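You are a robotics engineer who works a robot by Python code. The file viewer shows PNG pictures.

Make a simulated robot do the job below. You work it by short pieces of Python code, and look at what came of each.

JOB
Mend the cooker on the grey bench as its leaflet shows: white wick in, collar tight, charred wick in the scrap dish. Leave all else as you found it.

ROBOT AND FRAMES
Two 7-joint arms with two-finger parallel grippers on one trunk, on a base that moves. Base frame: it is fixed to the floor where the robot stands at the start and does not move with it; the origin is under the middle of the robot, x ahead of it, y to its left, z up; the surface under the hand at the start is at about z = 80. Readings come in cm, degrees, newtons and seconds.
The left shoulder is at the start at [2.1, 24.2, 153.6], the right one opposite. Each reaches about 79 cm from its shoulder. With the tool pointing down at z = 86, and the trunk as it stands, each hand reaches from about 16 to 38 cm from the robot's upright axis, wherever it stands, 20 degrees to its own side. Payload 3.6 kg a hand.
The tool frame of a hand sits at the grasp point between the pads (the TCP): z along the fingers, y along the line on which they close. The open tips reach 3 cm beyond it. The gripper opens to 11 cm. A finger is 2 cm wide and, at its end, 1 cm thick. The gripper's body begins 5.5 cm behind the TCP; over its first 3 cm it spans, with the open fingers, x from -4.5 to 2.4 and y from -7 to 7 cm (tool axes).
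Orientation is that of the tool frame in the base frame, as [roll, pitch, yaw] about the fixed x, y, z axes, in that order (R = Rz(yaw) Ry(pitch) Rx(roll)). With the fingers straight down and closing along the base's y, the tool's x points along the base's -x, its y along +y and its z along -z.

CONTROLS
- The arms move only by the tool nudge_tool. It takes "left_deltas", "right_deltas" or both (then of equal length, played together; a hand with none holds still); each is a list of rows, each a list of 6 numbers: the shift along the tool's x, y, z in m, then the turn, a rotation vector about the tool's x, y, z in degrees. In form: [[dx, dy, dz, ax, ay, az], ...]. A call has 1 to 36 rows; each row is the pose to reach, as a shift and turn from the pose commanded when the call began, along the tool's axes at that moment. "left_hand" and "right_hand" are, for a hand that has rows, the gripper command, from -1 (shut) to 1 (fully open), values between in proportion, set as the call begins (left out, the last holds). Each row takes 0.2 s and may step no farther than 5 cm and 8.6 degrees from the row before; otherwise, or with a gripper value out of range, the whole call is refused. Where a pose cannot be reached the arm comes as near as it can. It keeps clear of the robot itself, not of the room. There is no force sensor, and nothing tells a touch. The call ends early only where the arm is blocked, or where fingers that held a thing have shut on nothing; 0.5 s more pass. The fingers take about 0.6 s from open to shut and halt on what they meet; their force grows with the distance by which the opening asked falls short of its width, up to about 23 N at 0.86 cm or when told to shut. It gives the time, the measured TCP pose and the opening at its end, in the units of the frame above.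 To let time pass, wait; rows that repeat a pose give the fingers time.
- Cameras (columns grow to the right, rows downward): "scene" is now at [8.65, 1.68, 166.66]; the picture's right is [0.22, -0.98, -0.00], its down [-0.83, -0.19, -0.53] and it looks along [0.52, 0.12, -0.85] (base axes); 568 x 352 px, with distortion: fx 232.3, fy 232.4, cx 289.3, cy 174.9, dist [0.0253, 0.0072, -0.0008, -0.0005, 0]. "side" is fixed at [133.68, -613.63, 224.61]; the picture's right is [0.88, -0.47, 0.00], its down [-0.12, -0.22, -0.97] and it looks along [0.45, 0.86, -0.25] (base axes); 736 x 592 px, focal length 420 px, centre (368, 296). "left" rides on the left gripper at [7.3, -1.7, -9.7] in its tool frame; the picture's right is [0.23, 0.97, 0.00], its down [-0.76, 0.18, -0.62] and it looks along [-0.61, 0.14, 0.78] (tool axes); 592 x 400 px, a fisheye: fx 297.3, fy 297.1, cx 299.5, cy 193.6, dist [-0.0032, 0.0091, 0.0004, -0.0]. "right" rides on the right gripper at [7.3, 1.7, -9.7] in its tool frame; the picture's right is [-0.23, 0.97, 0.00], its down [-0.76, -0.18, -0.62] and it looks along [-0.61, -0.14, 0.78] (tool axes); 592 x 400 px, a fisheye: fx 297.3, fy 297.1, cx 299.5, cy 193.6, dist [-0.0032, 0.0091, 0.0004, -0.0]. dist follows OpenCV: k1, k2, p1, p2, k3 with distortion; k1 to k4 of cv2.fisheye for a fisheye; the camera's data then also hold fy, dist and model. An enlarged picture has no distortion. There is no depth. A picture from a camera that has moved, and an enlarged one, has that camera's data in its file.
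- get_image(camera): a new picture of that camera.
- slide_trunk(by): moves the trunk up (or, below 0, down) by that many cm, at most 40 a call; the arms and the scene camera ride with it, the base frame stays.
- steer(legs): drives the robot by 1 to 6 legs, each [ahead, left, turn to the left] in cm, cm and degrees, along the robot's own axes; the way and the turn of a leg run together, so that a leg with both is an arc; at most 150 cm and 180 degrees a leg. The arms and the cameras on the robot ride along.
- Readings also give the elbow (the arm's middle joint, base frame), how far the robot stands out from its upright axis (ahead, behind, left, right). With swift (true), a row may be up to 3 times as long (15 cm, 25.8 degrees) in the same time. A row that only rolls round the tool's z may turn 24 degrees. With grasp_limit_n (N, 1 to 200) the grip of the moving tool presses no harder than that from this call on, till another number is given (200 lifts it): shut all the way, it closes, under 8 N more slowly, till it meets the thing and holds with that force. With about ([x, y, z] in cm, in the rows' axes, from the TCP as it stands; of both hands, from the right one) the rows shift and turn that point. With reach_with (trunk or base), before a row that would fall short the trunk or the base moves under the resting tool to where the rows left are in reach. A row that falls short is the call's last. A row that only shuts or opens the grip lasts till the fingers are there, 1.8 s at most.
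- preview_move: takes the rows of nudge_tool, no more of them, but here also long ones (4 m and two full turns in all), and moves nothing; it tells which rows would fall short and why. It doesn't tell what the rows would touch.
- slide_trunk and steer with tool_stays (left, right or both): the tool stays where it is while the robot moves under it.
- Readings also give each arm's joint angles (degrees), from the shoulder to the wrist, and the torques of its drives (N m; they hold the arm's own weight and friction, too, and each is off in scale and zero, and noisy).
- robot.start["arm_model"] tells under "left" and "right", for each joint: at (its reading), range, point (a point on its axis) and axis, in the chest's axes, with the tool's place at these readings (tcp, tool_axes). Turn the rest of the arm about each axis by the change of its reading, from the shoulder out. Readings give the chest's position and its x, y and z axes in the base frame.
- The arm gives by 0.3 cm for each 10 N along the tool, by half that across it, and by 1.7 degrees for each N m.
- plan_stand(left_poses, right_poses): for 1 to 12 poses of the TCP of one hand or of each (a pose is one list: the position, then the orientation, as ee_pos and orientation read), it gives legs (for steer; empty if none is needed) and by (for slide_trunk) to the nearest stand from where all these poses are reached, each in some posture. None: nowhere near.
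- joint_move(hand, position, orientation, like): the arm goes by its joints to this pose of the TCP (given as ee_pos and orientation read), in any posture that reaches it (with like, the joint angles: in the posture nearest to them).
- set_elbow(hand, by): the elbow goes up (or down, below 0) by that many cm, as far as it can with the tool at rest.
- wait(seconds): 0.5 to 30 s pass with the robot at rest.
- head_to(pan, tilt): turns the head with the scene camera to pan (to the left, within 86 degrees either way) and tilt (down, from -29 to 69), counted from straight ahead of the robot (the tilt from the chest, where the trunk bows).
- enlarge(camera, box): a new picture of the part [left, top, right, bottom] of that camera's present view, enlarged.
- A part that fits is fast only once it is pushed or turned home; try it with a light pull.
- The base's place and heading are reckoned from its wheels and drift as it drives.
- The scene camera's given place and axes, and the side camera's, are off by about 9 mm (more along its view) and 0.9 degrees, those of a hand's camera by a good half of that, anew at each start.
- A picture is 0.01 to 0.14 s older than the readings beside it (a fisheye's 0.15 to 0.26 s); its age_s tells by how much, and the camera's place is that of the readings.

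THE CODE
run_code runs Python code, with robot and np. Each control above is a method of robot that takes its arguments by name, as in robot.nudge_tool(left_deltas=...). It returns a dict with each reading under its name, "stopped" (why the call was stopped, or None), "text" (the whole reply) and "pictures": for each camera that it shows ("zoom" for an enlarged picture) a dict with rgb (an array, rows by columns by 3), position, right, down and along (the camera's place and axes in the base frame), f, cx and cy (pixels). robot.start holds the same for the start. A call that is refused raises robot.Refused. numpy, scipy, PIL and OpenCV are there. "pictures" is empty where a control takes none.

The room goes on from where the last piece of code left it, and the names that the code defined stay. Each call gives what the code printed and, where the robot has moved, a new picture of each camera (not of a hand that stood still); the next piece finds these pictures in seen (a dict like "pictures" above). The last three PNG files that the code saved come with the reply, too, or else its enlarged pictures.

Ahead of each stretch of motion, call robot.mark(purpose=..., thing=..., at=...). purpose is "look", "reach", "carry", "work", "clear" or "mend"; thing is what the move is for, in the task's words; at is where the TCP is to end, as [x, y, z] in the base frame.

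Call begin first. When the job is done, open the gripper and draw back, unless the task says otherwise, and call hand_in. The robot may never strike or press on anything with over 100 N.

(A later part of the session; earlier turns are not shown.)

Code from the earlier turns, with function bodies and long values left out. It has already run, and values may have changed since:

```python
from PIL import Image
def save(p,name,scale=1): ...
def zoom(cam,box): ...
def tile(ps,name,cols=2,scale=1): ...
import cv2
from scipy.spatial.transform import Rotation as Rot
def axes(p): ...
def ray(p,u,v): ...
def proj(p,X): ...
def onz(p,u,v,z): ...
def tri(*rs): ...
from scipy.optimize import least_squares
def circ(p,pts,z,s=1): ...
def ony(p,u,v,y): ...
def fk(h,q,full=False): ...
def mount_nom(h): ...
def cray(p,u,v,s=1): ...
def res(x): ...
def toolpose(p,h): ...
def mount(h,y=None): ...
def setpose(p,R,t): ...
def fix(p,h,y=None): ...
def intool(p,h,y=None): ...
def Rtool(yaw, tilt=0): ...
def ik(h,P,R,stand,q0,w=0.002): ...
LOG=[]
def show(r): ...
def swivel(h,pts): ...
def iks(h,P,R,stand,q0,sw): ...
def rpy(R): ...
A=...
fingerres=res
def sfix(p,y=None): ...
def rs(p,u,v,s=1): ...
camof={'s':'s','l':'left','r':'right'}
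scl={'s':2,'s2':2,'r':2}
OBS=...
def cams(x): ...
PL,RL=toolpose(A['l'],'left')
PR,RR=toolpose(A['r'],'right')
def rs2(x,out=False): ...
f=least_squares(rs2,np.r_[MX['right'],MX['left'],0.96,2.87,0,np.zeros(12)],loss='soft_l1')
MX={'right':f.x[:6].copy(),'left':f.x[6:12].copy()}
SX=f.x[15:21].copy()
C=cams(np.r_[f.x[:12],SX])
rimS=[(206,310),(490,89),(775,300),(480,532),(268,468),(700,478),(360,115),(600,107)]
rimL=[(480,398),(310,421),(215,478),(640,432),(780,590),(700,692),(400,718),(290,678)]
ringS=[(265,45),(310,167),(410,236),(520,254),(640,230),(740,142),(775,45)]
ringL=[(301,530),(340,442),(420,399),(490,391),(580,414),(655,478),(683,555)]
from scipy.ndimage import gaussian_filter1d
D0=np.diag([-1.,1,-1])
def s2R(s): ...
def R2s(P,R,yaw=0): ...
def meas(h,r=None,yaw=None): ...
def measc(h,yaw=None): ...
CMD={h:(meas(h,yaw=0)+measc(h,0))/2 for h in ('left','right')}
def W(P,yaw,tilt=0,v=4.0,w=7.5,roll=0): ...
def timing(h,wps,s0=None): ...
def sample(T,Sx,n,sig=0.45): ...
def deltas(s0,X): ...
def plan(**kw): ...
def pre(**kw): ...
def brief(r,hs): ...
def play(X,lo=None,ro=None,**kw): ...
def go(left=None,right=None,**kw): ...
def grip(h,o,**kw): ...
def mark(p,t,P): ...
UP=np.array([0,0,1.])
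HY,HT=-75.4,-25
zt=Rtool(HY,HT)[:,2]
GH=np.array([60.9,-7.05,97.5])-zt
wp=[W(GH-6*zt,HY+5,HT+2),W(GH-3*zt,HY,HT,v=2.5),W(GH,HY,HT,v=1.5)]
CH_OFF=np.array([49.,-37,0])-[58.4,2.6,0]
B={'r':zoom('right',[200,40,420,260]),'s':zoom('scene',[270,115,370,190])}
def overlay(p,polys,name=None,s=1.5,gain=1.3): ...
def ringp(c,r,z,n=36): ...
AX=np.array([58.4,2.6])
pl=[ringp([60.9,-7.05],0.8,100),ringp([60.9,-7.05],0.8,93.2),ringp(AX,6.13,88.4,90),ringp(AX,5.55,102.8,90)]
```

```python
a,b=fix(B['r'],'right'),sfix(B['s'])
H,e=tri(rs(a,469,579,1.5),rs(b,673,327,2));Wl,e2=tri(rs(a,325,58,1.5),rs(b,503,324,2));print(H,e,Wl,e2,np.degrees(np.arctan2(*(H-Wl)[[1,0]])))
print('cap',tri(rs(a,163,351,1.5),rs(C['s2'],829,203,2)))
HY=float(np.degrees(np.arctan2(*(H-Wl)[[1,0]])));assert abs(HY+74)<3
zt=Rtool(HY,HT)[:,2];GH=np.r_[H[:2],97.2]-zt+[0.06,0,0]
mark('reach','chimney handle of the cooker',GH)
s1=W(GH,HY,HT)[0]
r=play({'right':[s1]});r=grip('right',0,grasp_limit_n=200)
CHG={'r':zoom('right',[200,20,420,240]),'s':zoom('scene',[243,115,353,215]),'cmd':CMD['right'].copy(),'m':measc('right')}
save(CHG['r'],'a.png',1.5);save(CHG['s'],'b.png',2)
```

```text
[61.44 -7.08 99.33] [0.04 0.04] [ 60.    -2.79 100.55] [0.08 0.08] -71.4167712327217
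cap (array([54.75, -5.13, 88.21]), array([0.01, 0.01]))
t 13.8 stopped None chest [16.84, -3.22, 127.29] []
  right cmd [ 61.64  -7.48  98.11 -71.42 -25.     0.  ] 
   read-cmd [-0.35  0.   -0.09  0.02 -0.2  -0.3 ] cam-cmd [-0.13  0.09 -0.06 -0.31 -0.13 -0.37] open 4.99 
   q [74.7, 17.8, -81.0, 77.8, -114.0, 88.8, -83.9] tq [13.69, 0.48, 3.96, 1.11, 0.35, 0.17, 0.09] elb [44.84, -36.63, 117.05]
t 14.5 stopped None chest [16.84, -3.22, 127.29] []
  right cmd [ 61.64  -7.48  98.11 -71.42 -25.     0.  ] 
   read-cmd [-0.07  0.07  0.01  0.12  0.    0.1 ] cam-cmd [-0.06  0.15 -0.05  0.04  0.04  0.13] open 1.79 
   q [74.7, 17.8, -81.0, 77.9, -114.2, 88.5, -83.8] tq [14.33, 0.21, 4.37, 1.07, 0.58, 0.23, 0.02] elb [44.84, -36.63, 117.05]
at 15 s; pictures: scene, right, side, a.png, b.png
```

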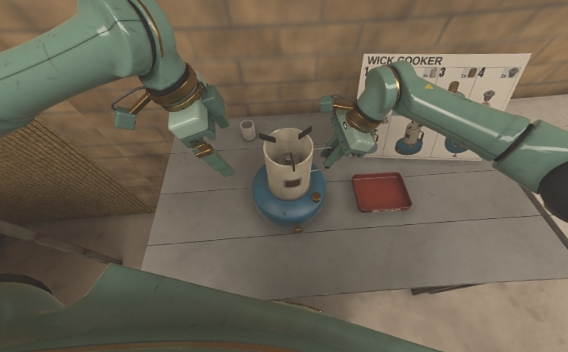

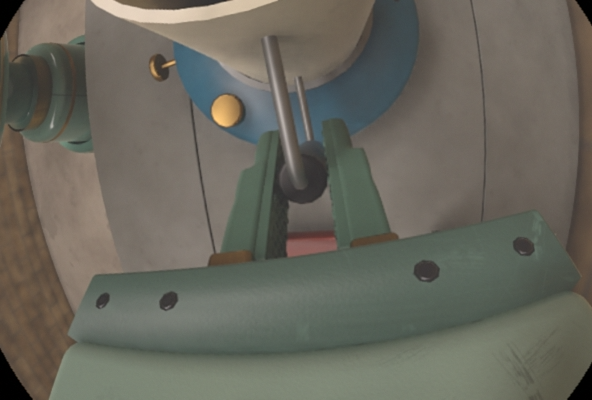

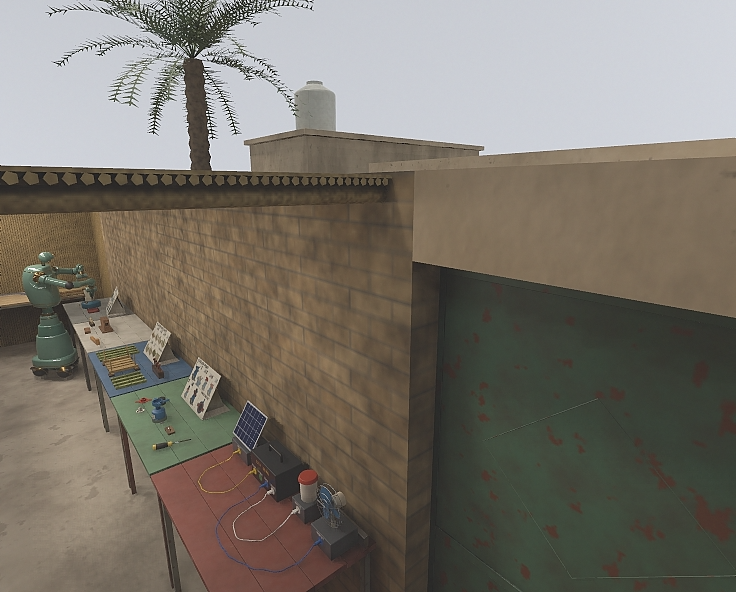

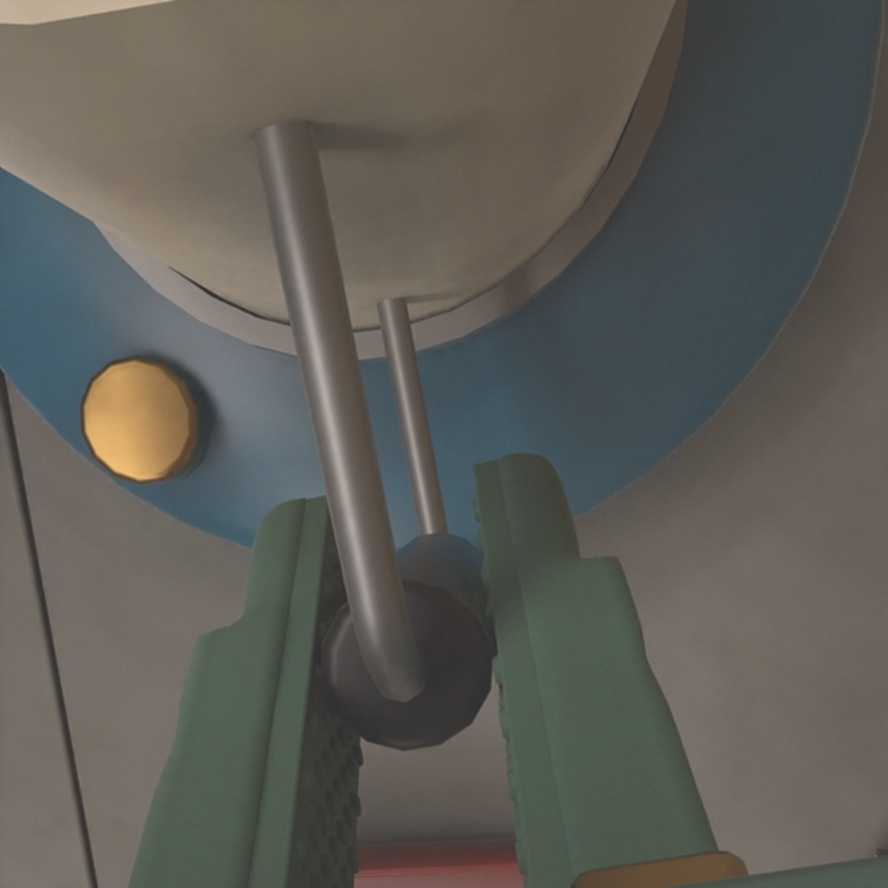

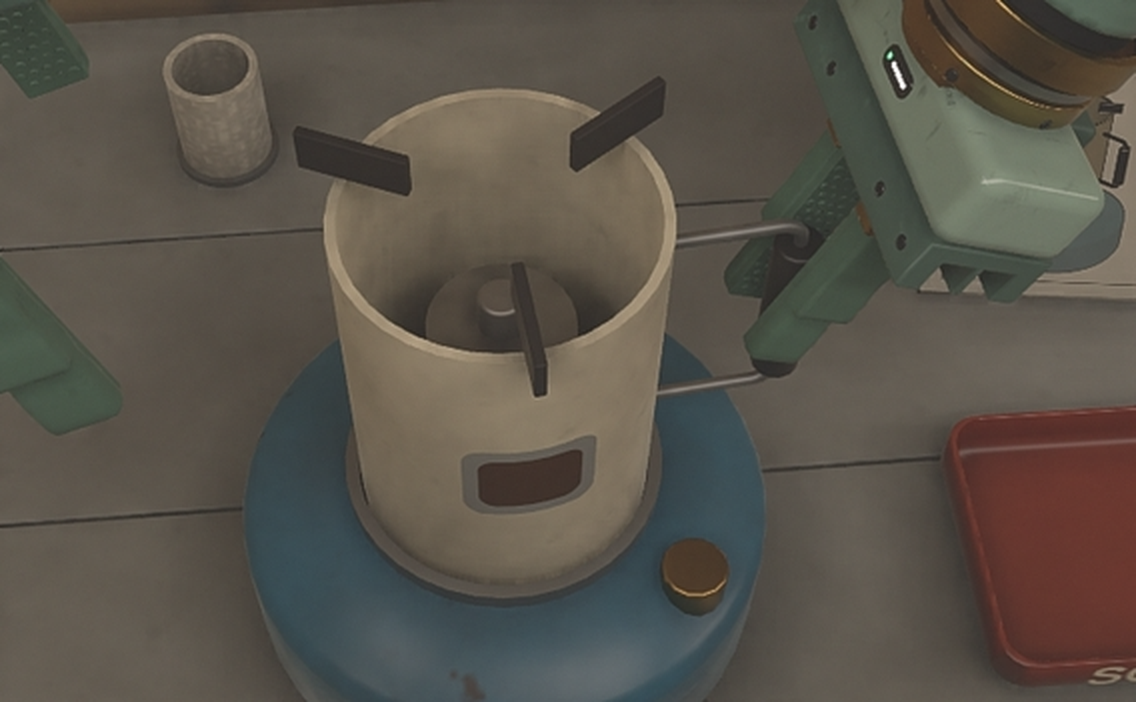

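```python
mark('carry','chimney of the cooker',GH+13.5*UP)
r=go(right=[W(GH+1.5*UP,HY,HT,v=0.8),W(GH+13.5*UP,HY,HT,v=2.2)])
CHU={'r':zoom('right',[200,20,420,240]),'s':zoom('scene',[235,40,375,170]),'s2':zoom('scene',[243,135,343,220])}
tile([CHG['r'],CHU['r']],'a.png',2,1.3);save(CHU['s'],'b.png',2);save(CHU['s2'],'c.png',2)
```

```text
t 16.6 stopped None chest [16.85, -3.22, 127.29] []
  right cmd [ 61.64  -7.48 111.61 -71.42 -25.     0.  ] 
   read-cmd [-0.16  0.06  0.11  0.12  0.3   0.2 ] cam-cmd [-0.04 -0.1  -0.06  0.08  0.36  0.09] open 1.8 
   q [89.0, 19.1, -78.1, 82.5, -108.6, 100.4, -81.7] tq [14.51, 1.11, 5.04, 0.1, 0.61, 0.04, 0.06] elb [46.12, -37.34, 124.67]
at 17 s; pictures: scene, right, side, a.png, b.png, c.png
```

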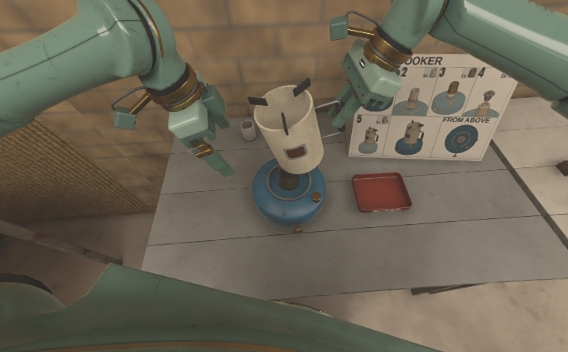

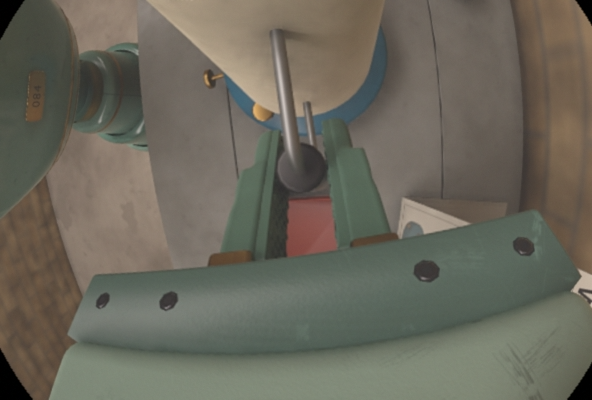

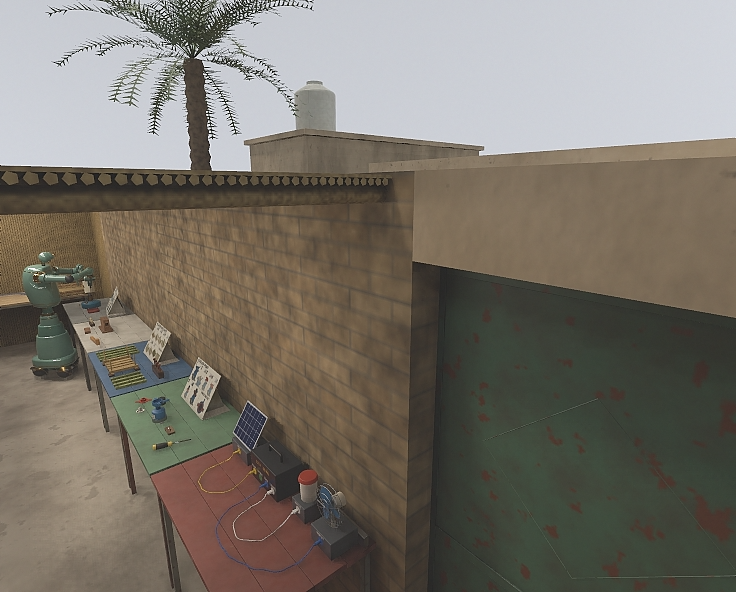

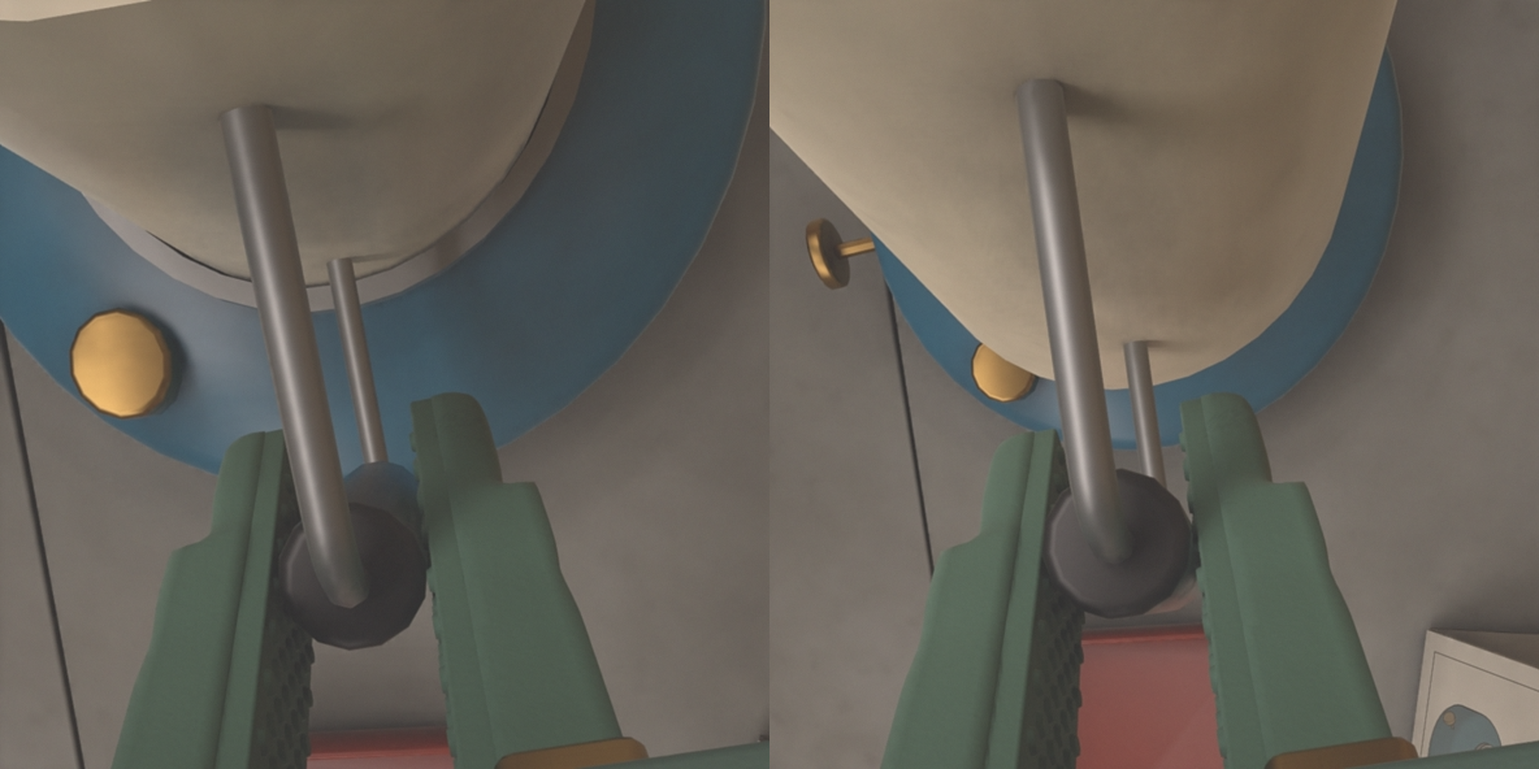

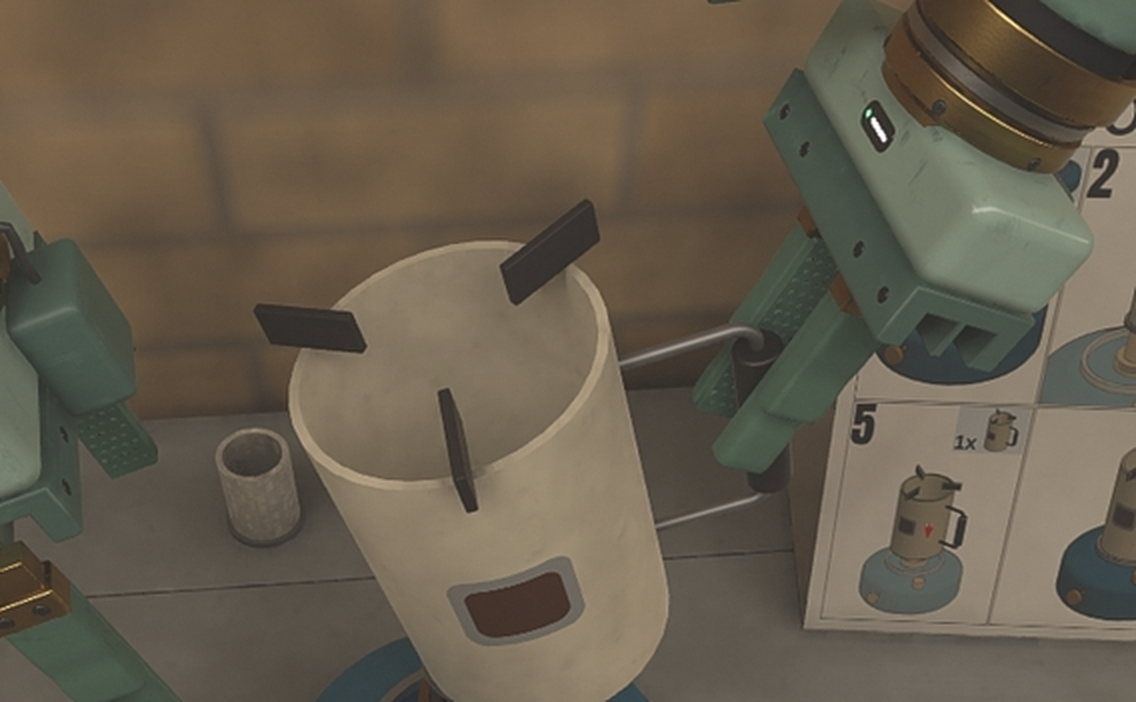

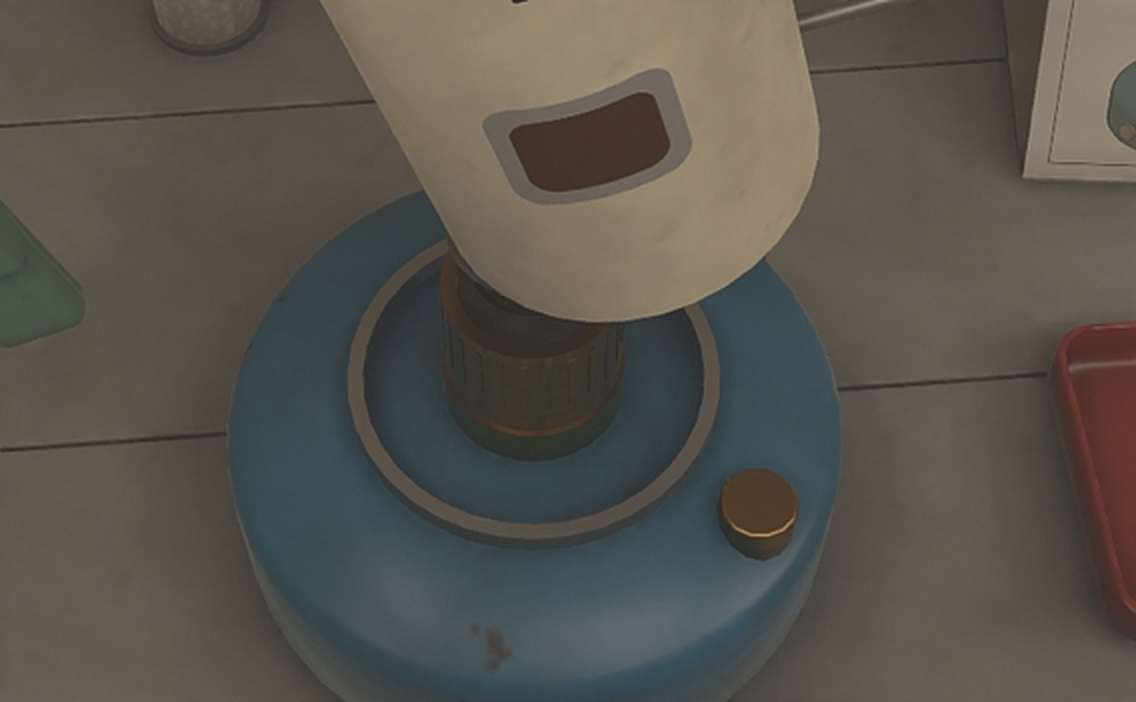

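```python
CHU['l']=zoom('left',[180,60,400,280]);CHU['side']=zoom('side',[75,275,115,315])
# chimney model points (as it stood)
Wb,e=tri(rs(fix(B['r'],'right'),414,213,1.5),rs(sfix(B['s']),479,527,2));print(Wb,e)
MP={'Ao':[51.93,0.61,104.42],'Ai':[55.42,1.78,104.36],'Aob':[51.89,0.62,102.83],'Bo':[59.68,9.24,104.41],'Bi':[58.97,5.56,104.37],'Bib':[58.78,5.59,102.83],'Cib':[60.63,0.54,102.8],'Cob':[63.28,-2.04,102.88],'Cot':[63.27,-2.01,104.45],'H':H,'Wl':Wl,'Wb':Wb}
def fitpose(obs,c0,t0):
    def rr(x):
        R=Rot.from_rotvec(x[3:],degrees=True).as_matrix();o=[]
        for n,(a,d) in obs:o+=list(np.cross(R@(np.array(MP[n])-c0)+c0+x[:3]-a,d))
        return o
    f=least_squares(rr,np.r_[t0,0,0,0]);return f.x,np.abs(f.fun).max()
a,b=fix(CHU['r'],'right'),sfix(CHU['s'])
obs=[(n,rs(b,u,v,2)) for n,u,v in (('Ai',439,391),('Aob',467,511),('Bo',256,307),('Bi',352,314),('Bib',364,352),('Cib',513,303),('Cob',599,239),('Cot',592,204),('H',757,346))]+[(n,rs(a,u-770,v,1.3)) for n,u,v in (('H',1120,543),('Wl',1040,86),('Wb',1136,343))]
c0=np.r_[H[:2],97.2];x,e=fitpose(obs,c0,[0,0,13.5]);print(x,e)
Rc=Rot.from_rotvec(x[3:],degrees=True).as_matrix()
bot=(ringp(AX,5.55,87.5,60)-c0)@Rc.T+c0+x[:3];print(bot.mean(0),bot[bot[:,2].argmin()])
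overlay(fix(CHU['l'],'left'),[bot],'a.png');overlay(sfix(CHU['s2']),[bot],'b.png',2);save(CHU['side'],'c.png')
```

```text
[59.99 -2.8  91.53] [0.11 0.11]
[  0.09  -0.13  13.5  -13.32  -4.72  -1.91] 0.08605123554934191
[59.66  0.03 98.81] [58.18  5.2  97.46]
at 17 s; pictures: a.png, b.png, c.png
```

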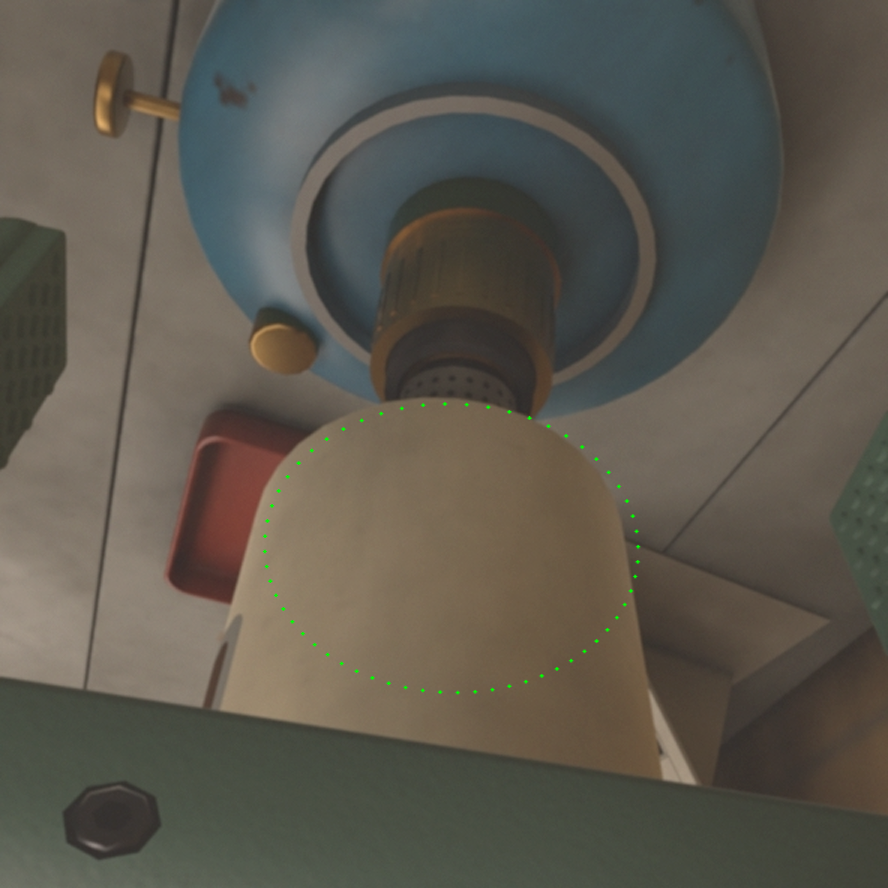

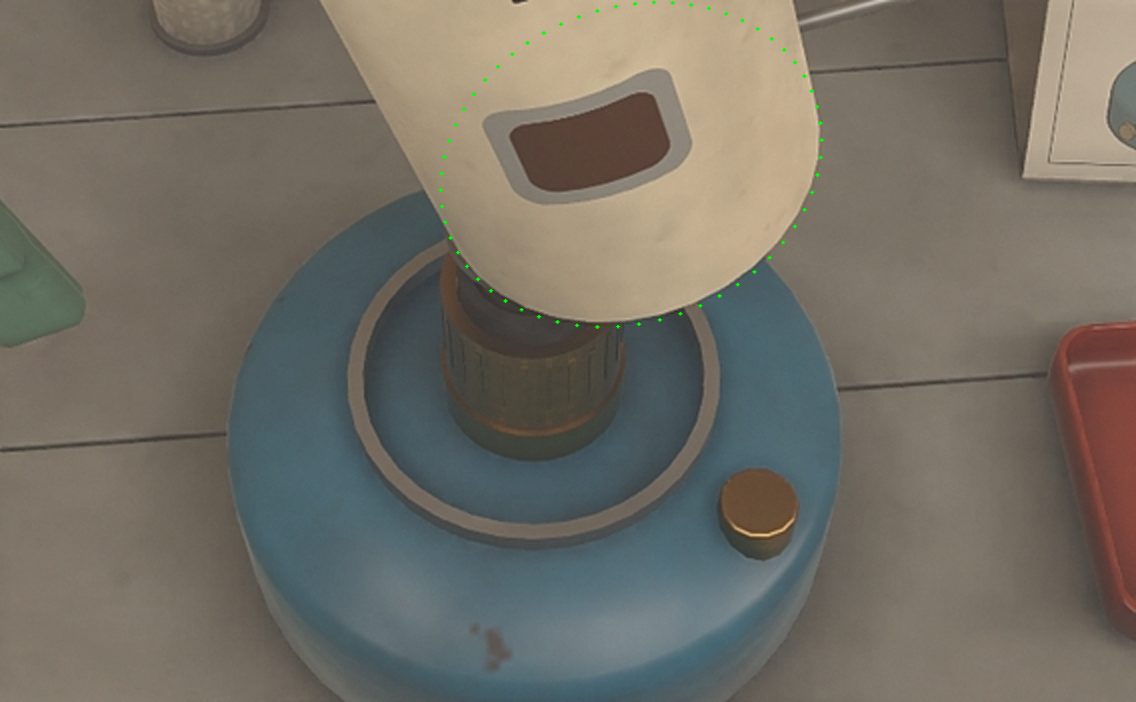

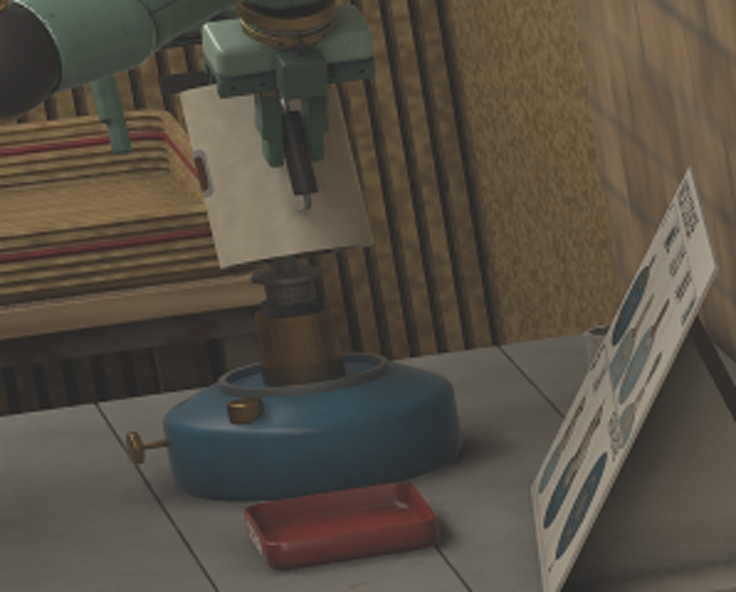

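```python
for z in (96.5,97,97.5): print(z,circ(C['s'],[(371,470),(390,414),(440,378),(490,370),(570,391),(606,430),(617,470)],z,2))
ims=[zoom('side',[84,287,99,299]) for i in range(8)]
m=np.mean([i['rgb'].astype(float) for i in ims],0)
Image.fromarray(np.clip((m-25)*2.4,0,255).astype(np.uint8)).save('a.png')
r2=zoom('right',[200,20,420,240])
g=lambda p:cv2.cvtColor(p['rgb'],cv2.COLOR_RGB2GRAY).astype(np.float32)
print(cv2.phaseCorrelate(g(CHU['r'])[230:320,250:400].copy(),g(r2)[230:320,250:400].copy()))
l3=zoom('left',[265,135,335,185]);overlay(l3,[],'b.png',1.5,1.8)
s3=zoom('scene',[270,150,310,185]);overlay(s3,[],'c.png',2,1.8)
for q in LOG[-4:]:print(q['right_joint torques'])
```

```text
96.5 [58.87  2.68  2.65  0.02]
97 [58.51  2.62  2.62  0.02]
97.5 [58.15  2.56  2.59  0.02]
((0.028222922107758563, 0.03814272395306517), 1.0082830256709345)
[13.6, 1.28, 4.14, 1.48, 0.4, 0.19, 0.07]
[13.69, 0.48, 3.96, 1.11, 0.35, 0.17, 0.09]
[14.33, 0.21, 4.37, 1.07, 0.58, 0.23, 0.02]
[14.51, 1.11, 5.04, 0.1, 0.61, 0.04, 0.06]
at 17 s; pictures: a.png, b.png, c.png
```

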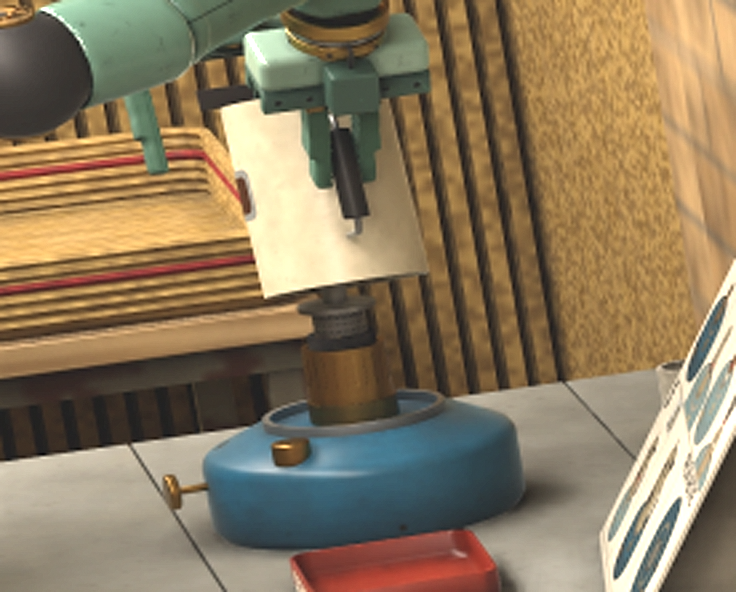

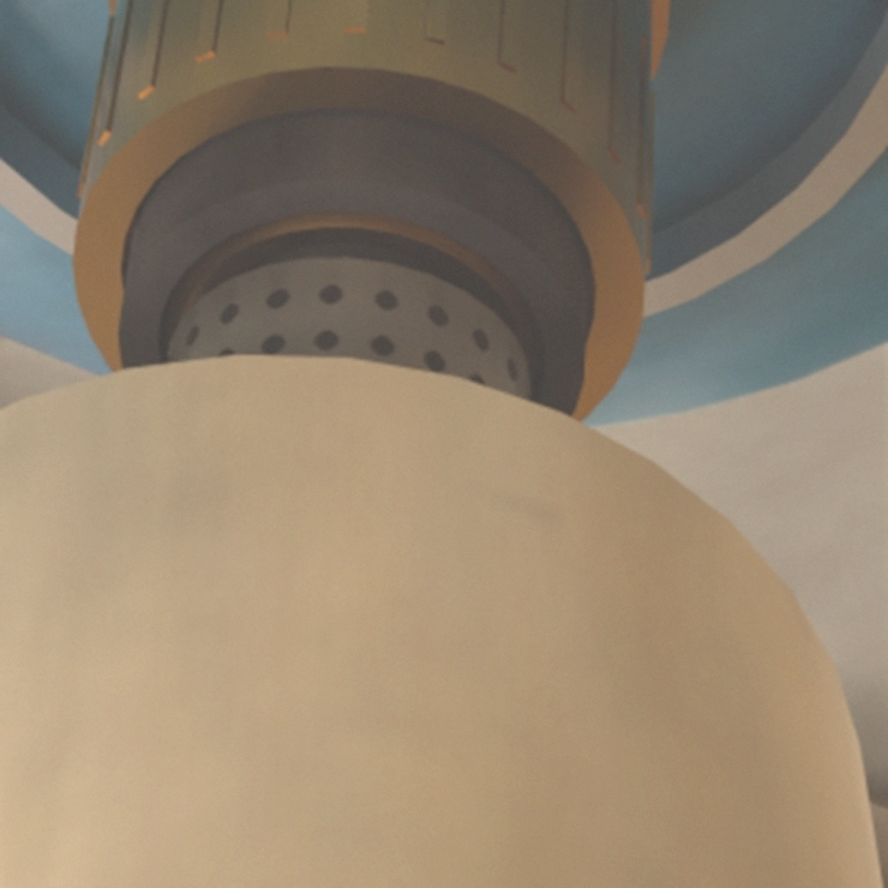

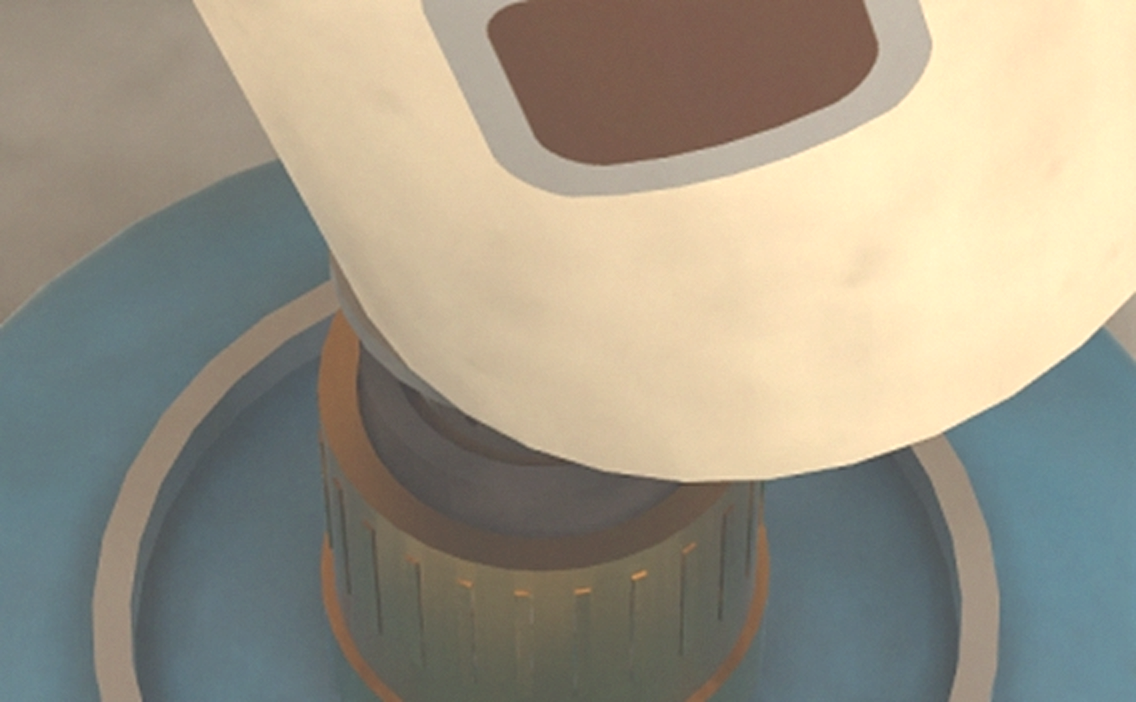

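```python
def plane_pt(o,d,c,n): return o+d*((c-o)@n)/(d@n)
def fitcirc(views,x0,n=UP,r=None):
    rr=[rs(p,u,v,s) for p,s,pts in views for u,v in pts]
    def e(x): return [np.linalg.norm(plane_pt(o,d,x[:3],n)-x[:3])-(x[3] if r is None else r) for o,d in rr]
    f=least_squares(e,np.array(x0,float));return f.x,round(float(np.std(f.fun)),3)
S3,L3,S2,L2=sfix(s3),fix(l3,'left'),sfix(CHU['s2']),fix(CHU['l'],'left')
xb,e=fitcirc([(S3,2,[(376,330),(412,373),(465,413),(530,447),(605,471),(685,481),(770,478),(855,463),(945,433),(1030,392),(1100,330)]),(S2,2,[(803,208),(817,165)]),(L3,1.5,[(0,409),(105,375),(230,355),(355,359),(470,377),(570,413),(655,462),(770,560),(825,650)]),(L2,1.5,[(266,486),(300,438)])],[59.6,0,98.8,5.5],Rc[:,2]);print(xb,e)
bot=ringp([0,0],xb[3],0,90)@Rc.T+xb[:3];print(bot[bot[:,2].argmin()])
print('collar top',fitcirc([(S3,2,[(340,313),(319,390),(340,470),(420,543),(540,570),(650,550),(740,497)]),(L3,1.5,[(112,372),(74,260),(110,165),(220,88),(340,68),(470,93),(590,180),(644,300),(620,385)])],[58.4,2.6,93,2.4]))
print('collar in',fitcirc([(S3,2,[(357,390),(385,470),(460,520),(540,532),(620,518),(675,488)]),(L3,1.5,[(123,270),(155,185),(240,126),(340,109),(450,130),(550,200),(595,300)])],[58.4,2.6,93,2.]))
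print('ring out',fitcirc([(S2,2,[(348,380),(380,290),(440,243),(375,462),(450,521),(535,538),(640,511),(705,440),(719,375)]),(L2,1.5,[(293,250),(320,168),(390,111),(470,96),(560,117),(630,180),(655,260),(630,332),(570,377),(340,355)])],[58.4,2.6,88,6.]))
print('ring in',fitcirc([(S2,2,[(364,380),(393,298),(390,455),(458,508),(535,524),(632,499),(690,436),(703,375)]),(L2,1.5,[(307,250),(334,176),(396,125),(470,112),(553,131),(617,187),(640,260),(618,323)])],[58.4,2.6,88,6.]))
print('disc',fitcirc([(C['s'],2,[(371,470),(390,414),(440,378),(490,370),(570,391),(606,430),(617,470)])],[58.4,2.6,97.1,2.6]))
overlay(S3,[ringp(AX,2.61,97.15,60),bot],'a.png',2,1.6)
```

```text
[59.47  0.12 98.83  5.45] 0.17
[57.65  5.08 97.5 ]
collar top (array([58.05,  2.55, 94.09,  2.77]), 0.071)
collar in (array([58.01,  2.66, 94.15,  2.24]), 0.082)
ring out (array([57.99,  2.6 , 88.97,  6.02]), 0.107)
ring in (array([58.07,  2.6 , 88.77,  5.51]), 0.069)
disc (array([ 26.07,  -2.69, 142.52,   0.  ]), 0.0)
at 17 s; pictures: a.png
```

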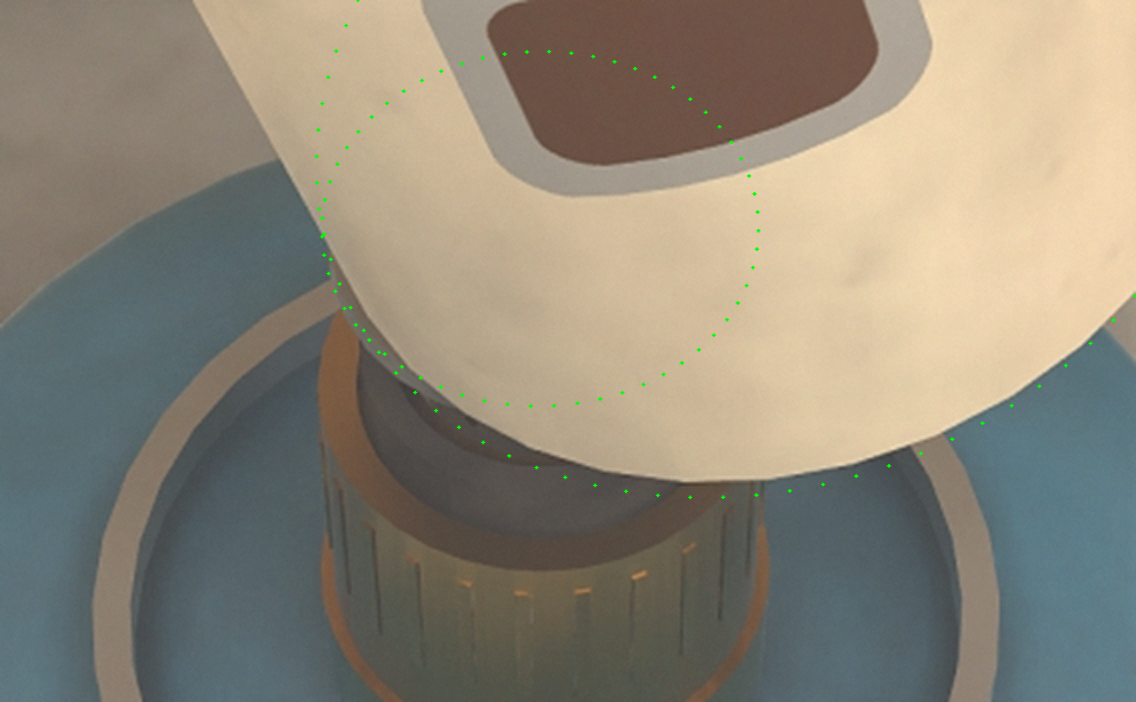

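```python
for n,p in (('A',A['s']),('B',B['s']),('G',CHG['s']),('U',CHU['s2']),('s3',s3)):
    print(n,p['position'],Rot.from_matrix(axes(A['s']).T@axes(p)).as_rotvec(degrees=True))
for n,p in (('A',A['l']),('U',CHU['l']),('l3',l3)): print(n,R2s(*toolpose(p,'left')))
def warp_to(p,q):
    # p resampled into q's pixel grid (same camera, both undistorted)
    k=q['f']/p['f'];M=np.array([[k,0,q['cx']-k*p['cx']],[0,k,q['cy']-k*p['cy']]])
    return cv2.warpAffine(g(p),M,q['rgb'].shape[1::-1],flags=cv2.INTER_CUBIC)
def shift(p,q,box):
    a=warp_to(p,q);b=g(q);l,t,r_,bt=box;m=10
    c=cv2.matchTemplate(a[t-m:bt+m,l-m:r_+m],b[t:bt,l:r_],cv2.TM_CCOEFF_NORMED);j,i=np.unravel_index(c.argmax(),c.shape)
    sub=lambda a,b,c_:0.5*(a-c_)/(a-2*b+c_)
    d=np.array([i+sub(*c[j,i-1:i+2])-m,j+sub(*c[j-1:j+2,i])-m]);return -d,np.degrees(-d/q['f']),c.max()
print(shift(A['s2'],CHU['s2'],(350,225,410,290)),shift(A['s2'],CHG['s'],(320,260,375,315)))
print(shift(A['l2'],CHU['l'],(55,25,185,100)))
```

```text
A [ 26.22  -2.36 140.15] [0. 0. 0.]
B [ 26.16  -2.33 140.14] [ 0.02  0.01 -0.01]
G [ 26.17  -2.33 140.14] [ 0.02  0.01 -0.01]
U [ 26.18  -2.32 140.14] [ 0.01  0.01 -0.01]
s3 [ 26.18  -2.32 140.14] [ 0.01  0.01 -0.01]
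A [ 52.48  14.53 110.09 -69.91  15.1    0.04]
U [ 52.3   14.46 110.1  -69.88  15.03  -0.01]
l3 [ 52.3   14.46 110.1  -69.88  15.03  -0.01]
(array([ 0.29, -0.66]), array([ 0.02, -0.04]), np.float32(0.9140316)) (array([ 0.12, -0.74]), array([ 0.01, -0.05]), np.float32(0.9229335))
(array([-0.86,  0.07]), array([-0.07,  0.01]), np.float32(0.9847729))
at 17 s; pictures: none, as the robot has not moved
```

```python
print(np.array([meas('left',q) for q in LOG[3:]]))
def at(p,h,s=None,y=None):
    s=CMD[h] if s is None else s
    R=s2R(s);Rm,tm=mount(h,y);return setpose(p,R@Rm,s[:3]+R@tm)
L3,L2=at(l3,'left'),at(CHU['l'],'left')
xb,e=fitcirc([(S3,2,[(376,330),(412,373),(465,413),(530,447),(605,471),(685,481),(770,478),(855,463),(945,433),(1030,392),(1100,330)]),(S2,2,[(803,208),(817,165)]),(L3,1.5,[(0,409),(105,375),(230,355),(355,359),(470,377),(570,413),(655,462),(770,560),(825,650)]),(L2,1.5,[(266,486),(300,438)])],[59.6,0,98.8,5.5],Rc[:,2]);print(xb,e)
bot=ringp([0,0],xb[3],0,90)@Rc.T+xb[:3];print(bot[bot[:,2].argmin()])
print('collar top',fitcirc([(S3,2,[(340,313),(319,390),(340,470),(420,543),(540,570),(650,550),(740,497)]),(L3,1.5,[(112,372),(74,260),(110,165),(220,88),(340,68),(470,93),(590,180),(644,300),(620,385)])],[58.4,2.6,93,2.4]))
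print('collar in',fitcirc([(S3,2,[(357,390),(385,470),(460,520),(540,532),(620,518),(675,488)]),(L3,1.5,[(123,270),(155,185),(240,126),(340,109),(450,130),(550,200),(595,300)])],[58.4,2.6,93,2.]))
print('ring out',fitcirc([(S2,2,[(348,380),(380,290),(440,243),(375,462),(450,521),(535,538),(640,511),(705,440),(719,375)]),(L2,1.5,[(293,250),(320,168),(390,111),(470,96),(560,117),(630,180),(655,260),(630,332),(570,377),(340,355)])],[58.4,2.6,88,6.]))
print('ring in',fitcirc([(S2,2,[(364,380),(393,298),(390,455),(458,508),(535,524),(632,499),(690,436),(703,375)]),(L2,1.5,[(307,250),(334,176),(396,125),(470,112),(553,131),(617,187),(640,260),(618,323)])],[58.4,2.6,88,6.]))
```

```text
[[ 52.57  14.4  110.09 -69.9   15.     0.1 ]
 [ 52.52  14.43 110.1  -69.9   15.     0.1 ]
 [ 52.52  14.43 110.09 -69.9   15.     0.1 ]
 [ 52.52  14.43 110.1  -69.9   15.     0.1 ]
 [ 52.53  14.43 110.09 -69.9   15.     0.1 ]]
[59.6   0.08 98.81  5.48] 0.099
[57.77  5.07 97.47]
collar top (array([58.27,  2.51, 94.  ,  2.81]), 0.052)
collar in (array([58.22,  2.61, 94.09,  2.29]), 0.023)
ring out (array([58.21,  2.56, 88.84,  6.06]), 0.095)
ring in (array([58.28,  2.57, 88.65,  5.54]), 0.048)
at 17 s; pictures: none, as the robot has not moved
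```

```python
from scipy.spatial import cKDTree
def box(lo,hi,st=0.5):
    G=np.stack(np.meshgrid(*[np.linspace(a,b,max(2,int((b-a)/st)+1)) for a,b in zip(lo,hi)],indexing='ij'),-1).reshape(-1,3)
    return G[(np.isclose(G,lo)|np.isclose(G,hi)).any(1)]
def handpts(h,o):
    s=1 if h=='right' else -1;P=[]
    for lo,hi in (([-1,o/2,0],[1,o/2+1,3.07]),([-1,o/2,-3.2],[1,o/2+1.6,0.6]),([-1.3,o/2,-5.5],[1.3,o/2+1.8,-3.2])):
        b=box(lo,hi);P+=[b,b*[1,-1,1]]
    P+=[box([-2.4,-5.5,-10],[2.4,5.5,-5.3]),box([-4.5,-1.8,-9],[-2.4,1.8,-5.5]),box([-3.6,-3.6,-22],[3.6,3.6,-10],1),box([5.8,1.7*s-2,-12.7],[10,1.7*s+2,-8.3])]
    return np.vstack(P)
def clear(h,X,o,obst):
    T=cKDTree(obst);o=np.broadcast_to(o,len(X))
    return np.array([T.query(handpts(h,oo)@s2R(s).T+s[:3])[0].min() for s,oo in zip(X,o)])
def chimpts():
    P=[ringp(AX,5.4,z,90) for z in np.linspace(87.6,102.8,31)]
    for a in (-41.4,78.6,198.6): P.append(box([3,-.2,102.8],[6.8,.2,104.45],.3)@Rot.from_euler('z',a,degrees=True).as_matrix().T+np.r_[AX,0])
    return np.vstack(P)
Tc=lambda P:(np.array(P)-c0)@Rc.T+c0+x[:3]
PHI=150;gm=np.r_[AX+5.4*np.array([np.cos(np.radians(PHI)),np.sin(np.radians(PHI))]),101.3]
Rg=Rc@Rtool(PHI-270);sg=R2s(Tc(gm),Rg,-100);print(sg)
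def off(s,d): s=s.copy();s[:3]+=d;return s
zg=Rg[:,2];mid=(CMD['left']*0.35+sg*0.65);mid[:3]=[51.5,12.3,117.2]
wp=[(mid,4,7.5),(off(sg,-6.3*zg),3,7.5),(sg,1.8,7.5)]
X=plan(left=wp)['left'];pre(left=wp)
ops=np.maximum(4,11-2.5*np.arange(len(X)))
print(clear('left',X,ops,Tc(chimpts())),clear('left',X,ops,handpts('right',1.8)@s2R(CMD['right']).T+CMD['right'][:3]))
```

```text
[  54.05    5.96  111.18 -122.78    8.94   10.99]
{'left': 13} every row is in reach
[5.61 4.48 3.96 3.33 3.01 2.91 2.37 2.06 1.19 1.14 1.14 0.94 0.82] [16.28 15.44 14.61 13.99 13.47 12.19 10.04  7.91  6.73  6.59  6.59  6.59  6.59]
at 17 s; pictures: scene, side
```

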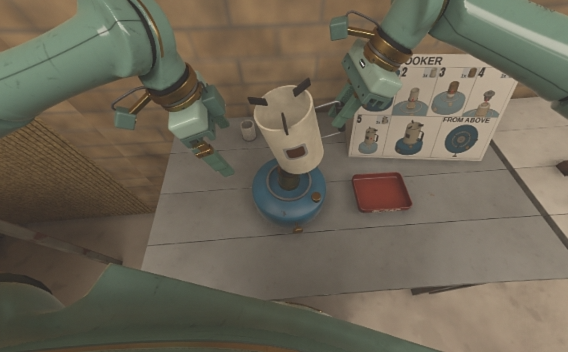

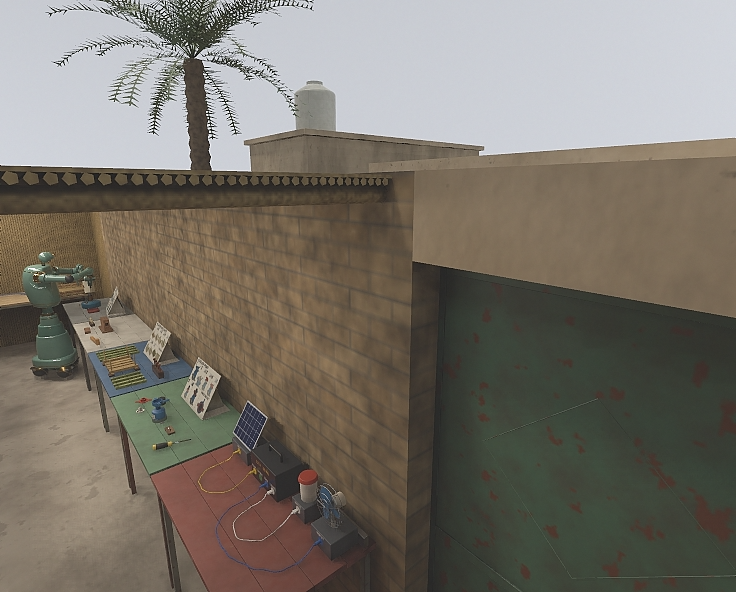

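```python
PHI=142;gm=np.r_[AX+5.4*np.array([np.cos(np.radians(PHI)),np.sin(np.radians(PHI))]),101.3]
Rg=Rc@Rtool(PHI-270);sg=R2s(Tc(gm),Rg,-100)
zg=Rg[:,2];mid=(CMD['left']*0.35+sg*0.65);mid[:3]=[51.8,12.5,117.4]
wp=[(mid,4,7.5),(off(sg,-6.3*zg),3,7.5),(sg,1.8,7.5)]
X=plan(left=wp)['left'];c=clear('left',X,np.maximum(3.5,11-2.0*np.arange(len(X))),Tc(chimpts()));print(c);assert c.min()>0.9
mark('mend','chimney of the cooker',sg)
r=go(left=wp,lo=3.5)
D={'l':zoom('left',[150,0,450,280]),'s':zoom('scene',[225,50,345,175]),'r':zoom('right',[200,20,420,240])}
pl=[Tc(ringp(AX,5.55,102.8,120)),Tc(ringp(AX,5.55,87.6,120))]
overlay(at(D['l'],'left'),pl,'a.png');overlay(sfix(D['s']),pl,'b.png',2)
print(shift(CHU['r'],D['r'],(260,240,310,290)))
```

```text
[5.61 4.54 3.72 3.39 3.16 3.24 2.96 2.41 2.03 1.67 1.42 1.41 1.19 1.1 ]
t 20.0 stopped None chest [16.85, -3.23, 127.24] []
  left cmd [  54.49    6.55  111.07 -130.69    7.34   12.11] 
   read-cmd [-0.11 -0.07 -0.17 -0.01 -0.04 -0.21] cam-cmd [-0.12  0.04 -0.06 -0.02  0.05 -0.16] open 3.49 
   q [66.3, 37.1, -51.4, 123.3, 127.1, -132.4, -1.2] tq [10.97, 0.15, 6.87, 1.17, 0.05, 0.03, -0.05] elb [46.13, 35.99, 116.26]
Traceback (most recent call last):
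  File "code28", line 11, in <module>
    print(shift(CHU['r'],D['r'],(260,240,310,290)))
          ~~~~~^^^^^^^^^^^^^^^^^^^^^^^^^^^^^^^^^^^
  File "code25", line 12, in shift
    d=np.array([i+sub(*c[j,i-1:i+2])-m,j+sub(*c[j-1:j+2,i])-m]);return -d,np.degrees(-d/q['f']),c.max()
                                         ~~~^^^^^^^^^^^^^^^
TypeError: shift.<locals>.<lambda>() missing 3 required positional arguments: 'a', 'b', and 'c_'
at 20 s; pictures: scene, left, side, a.png, b.png
```

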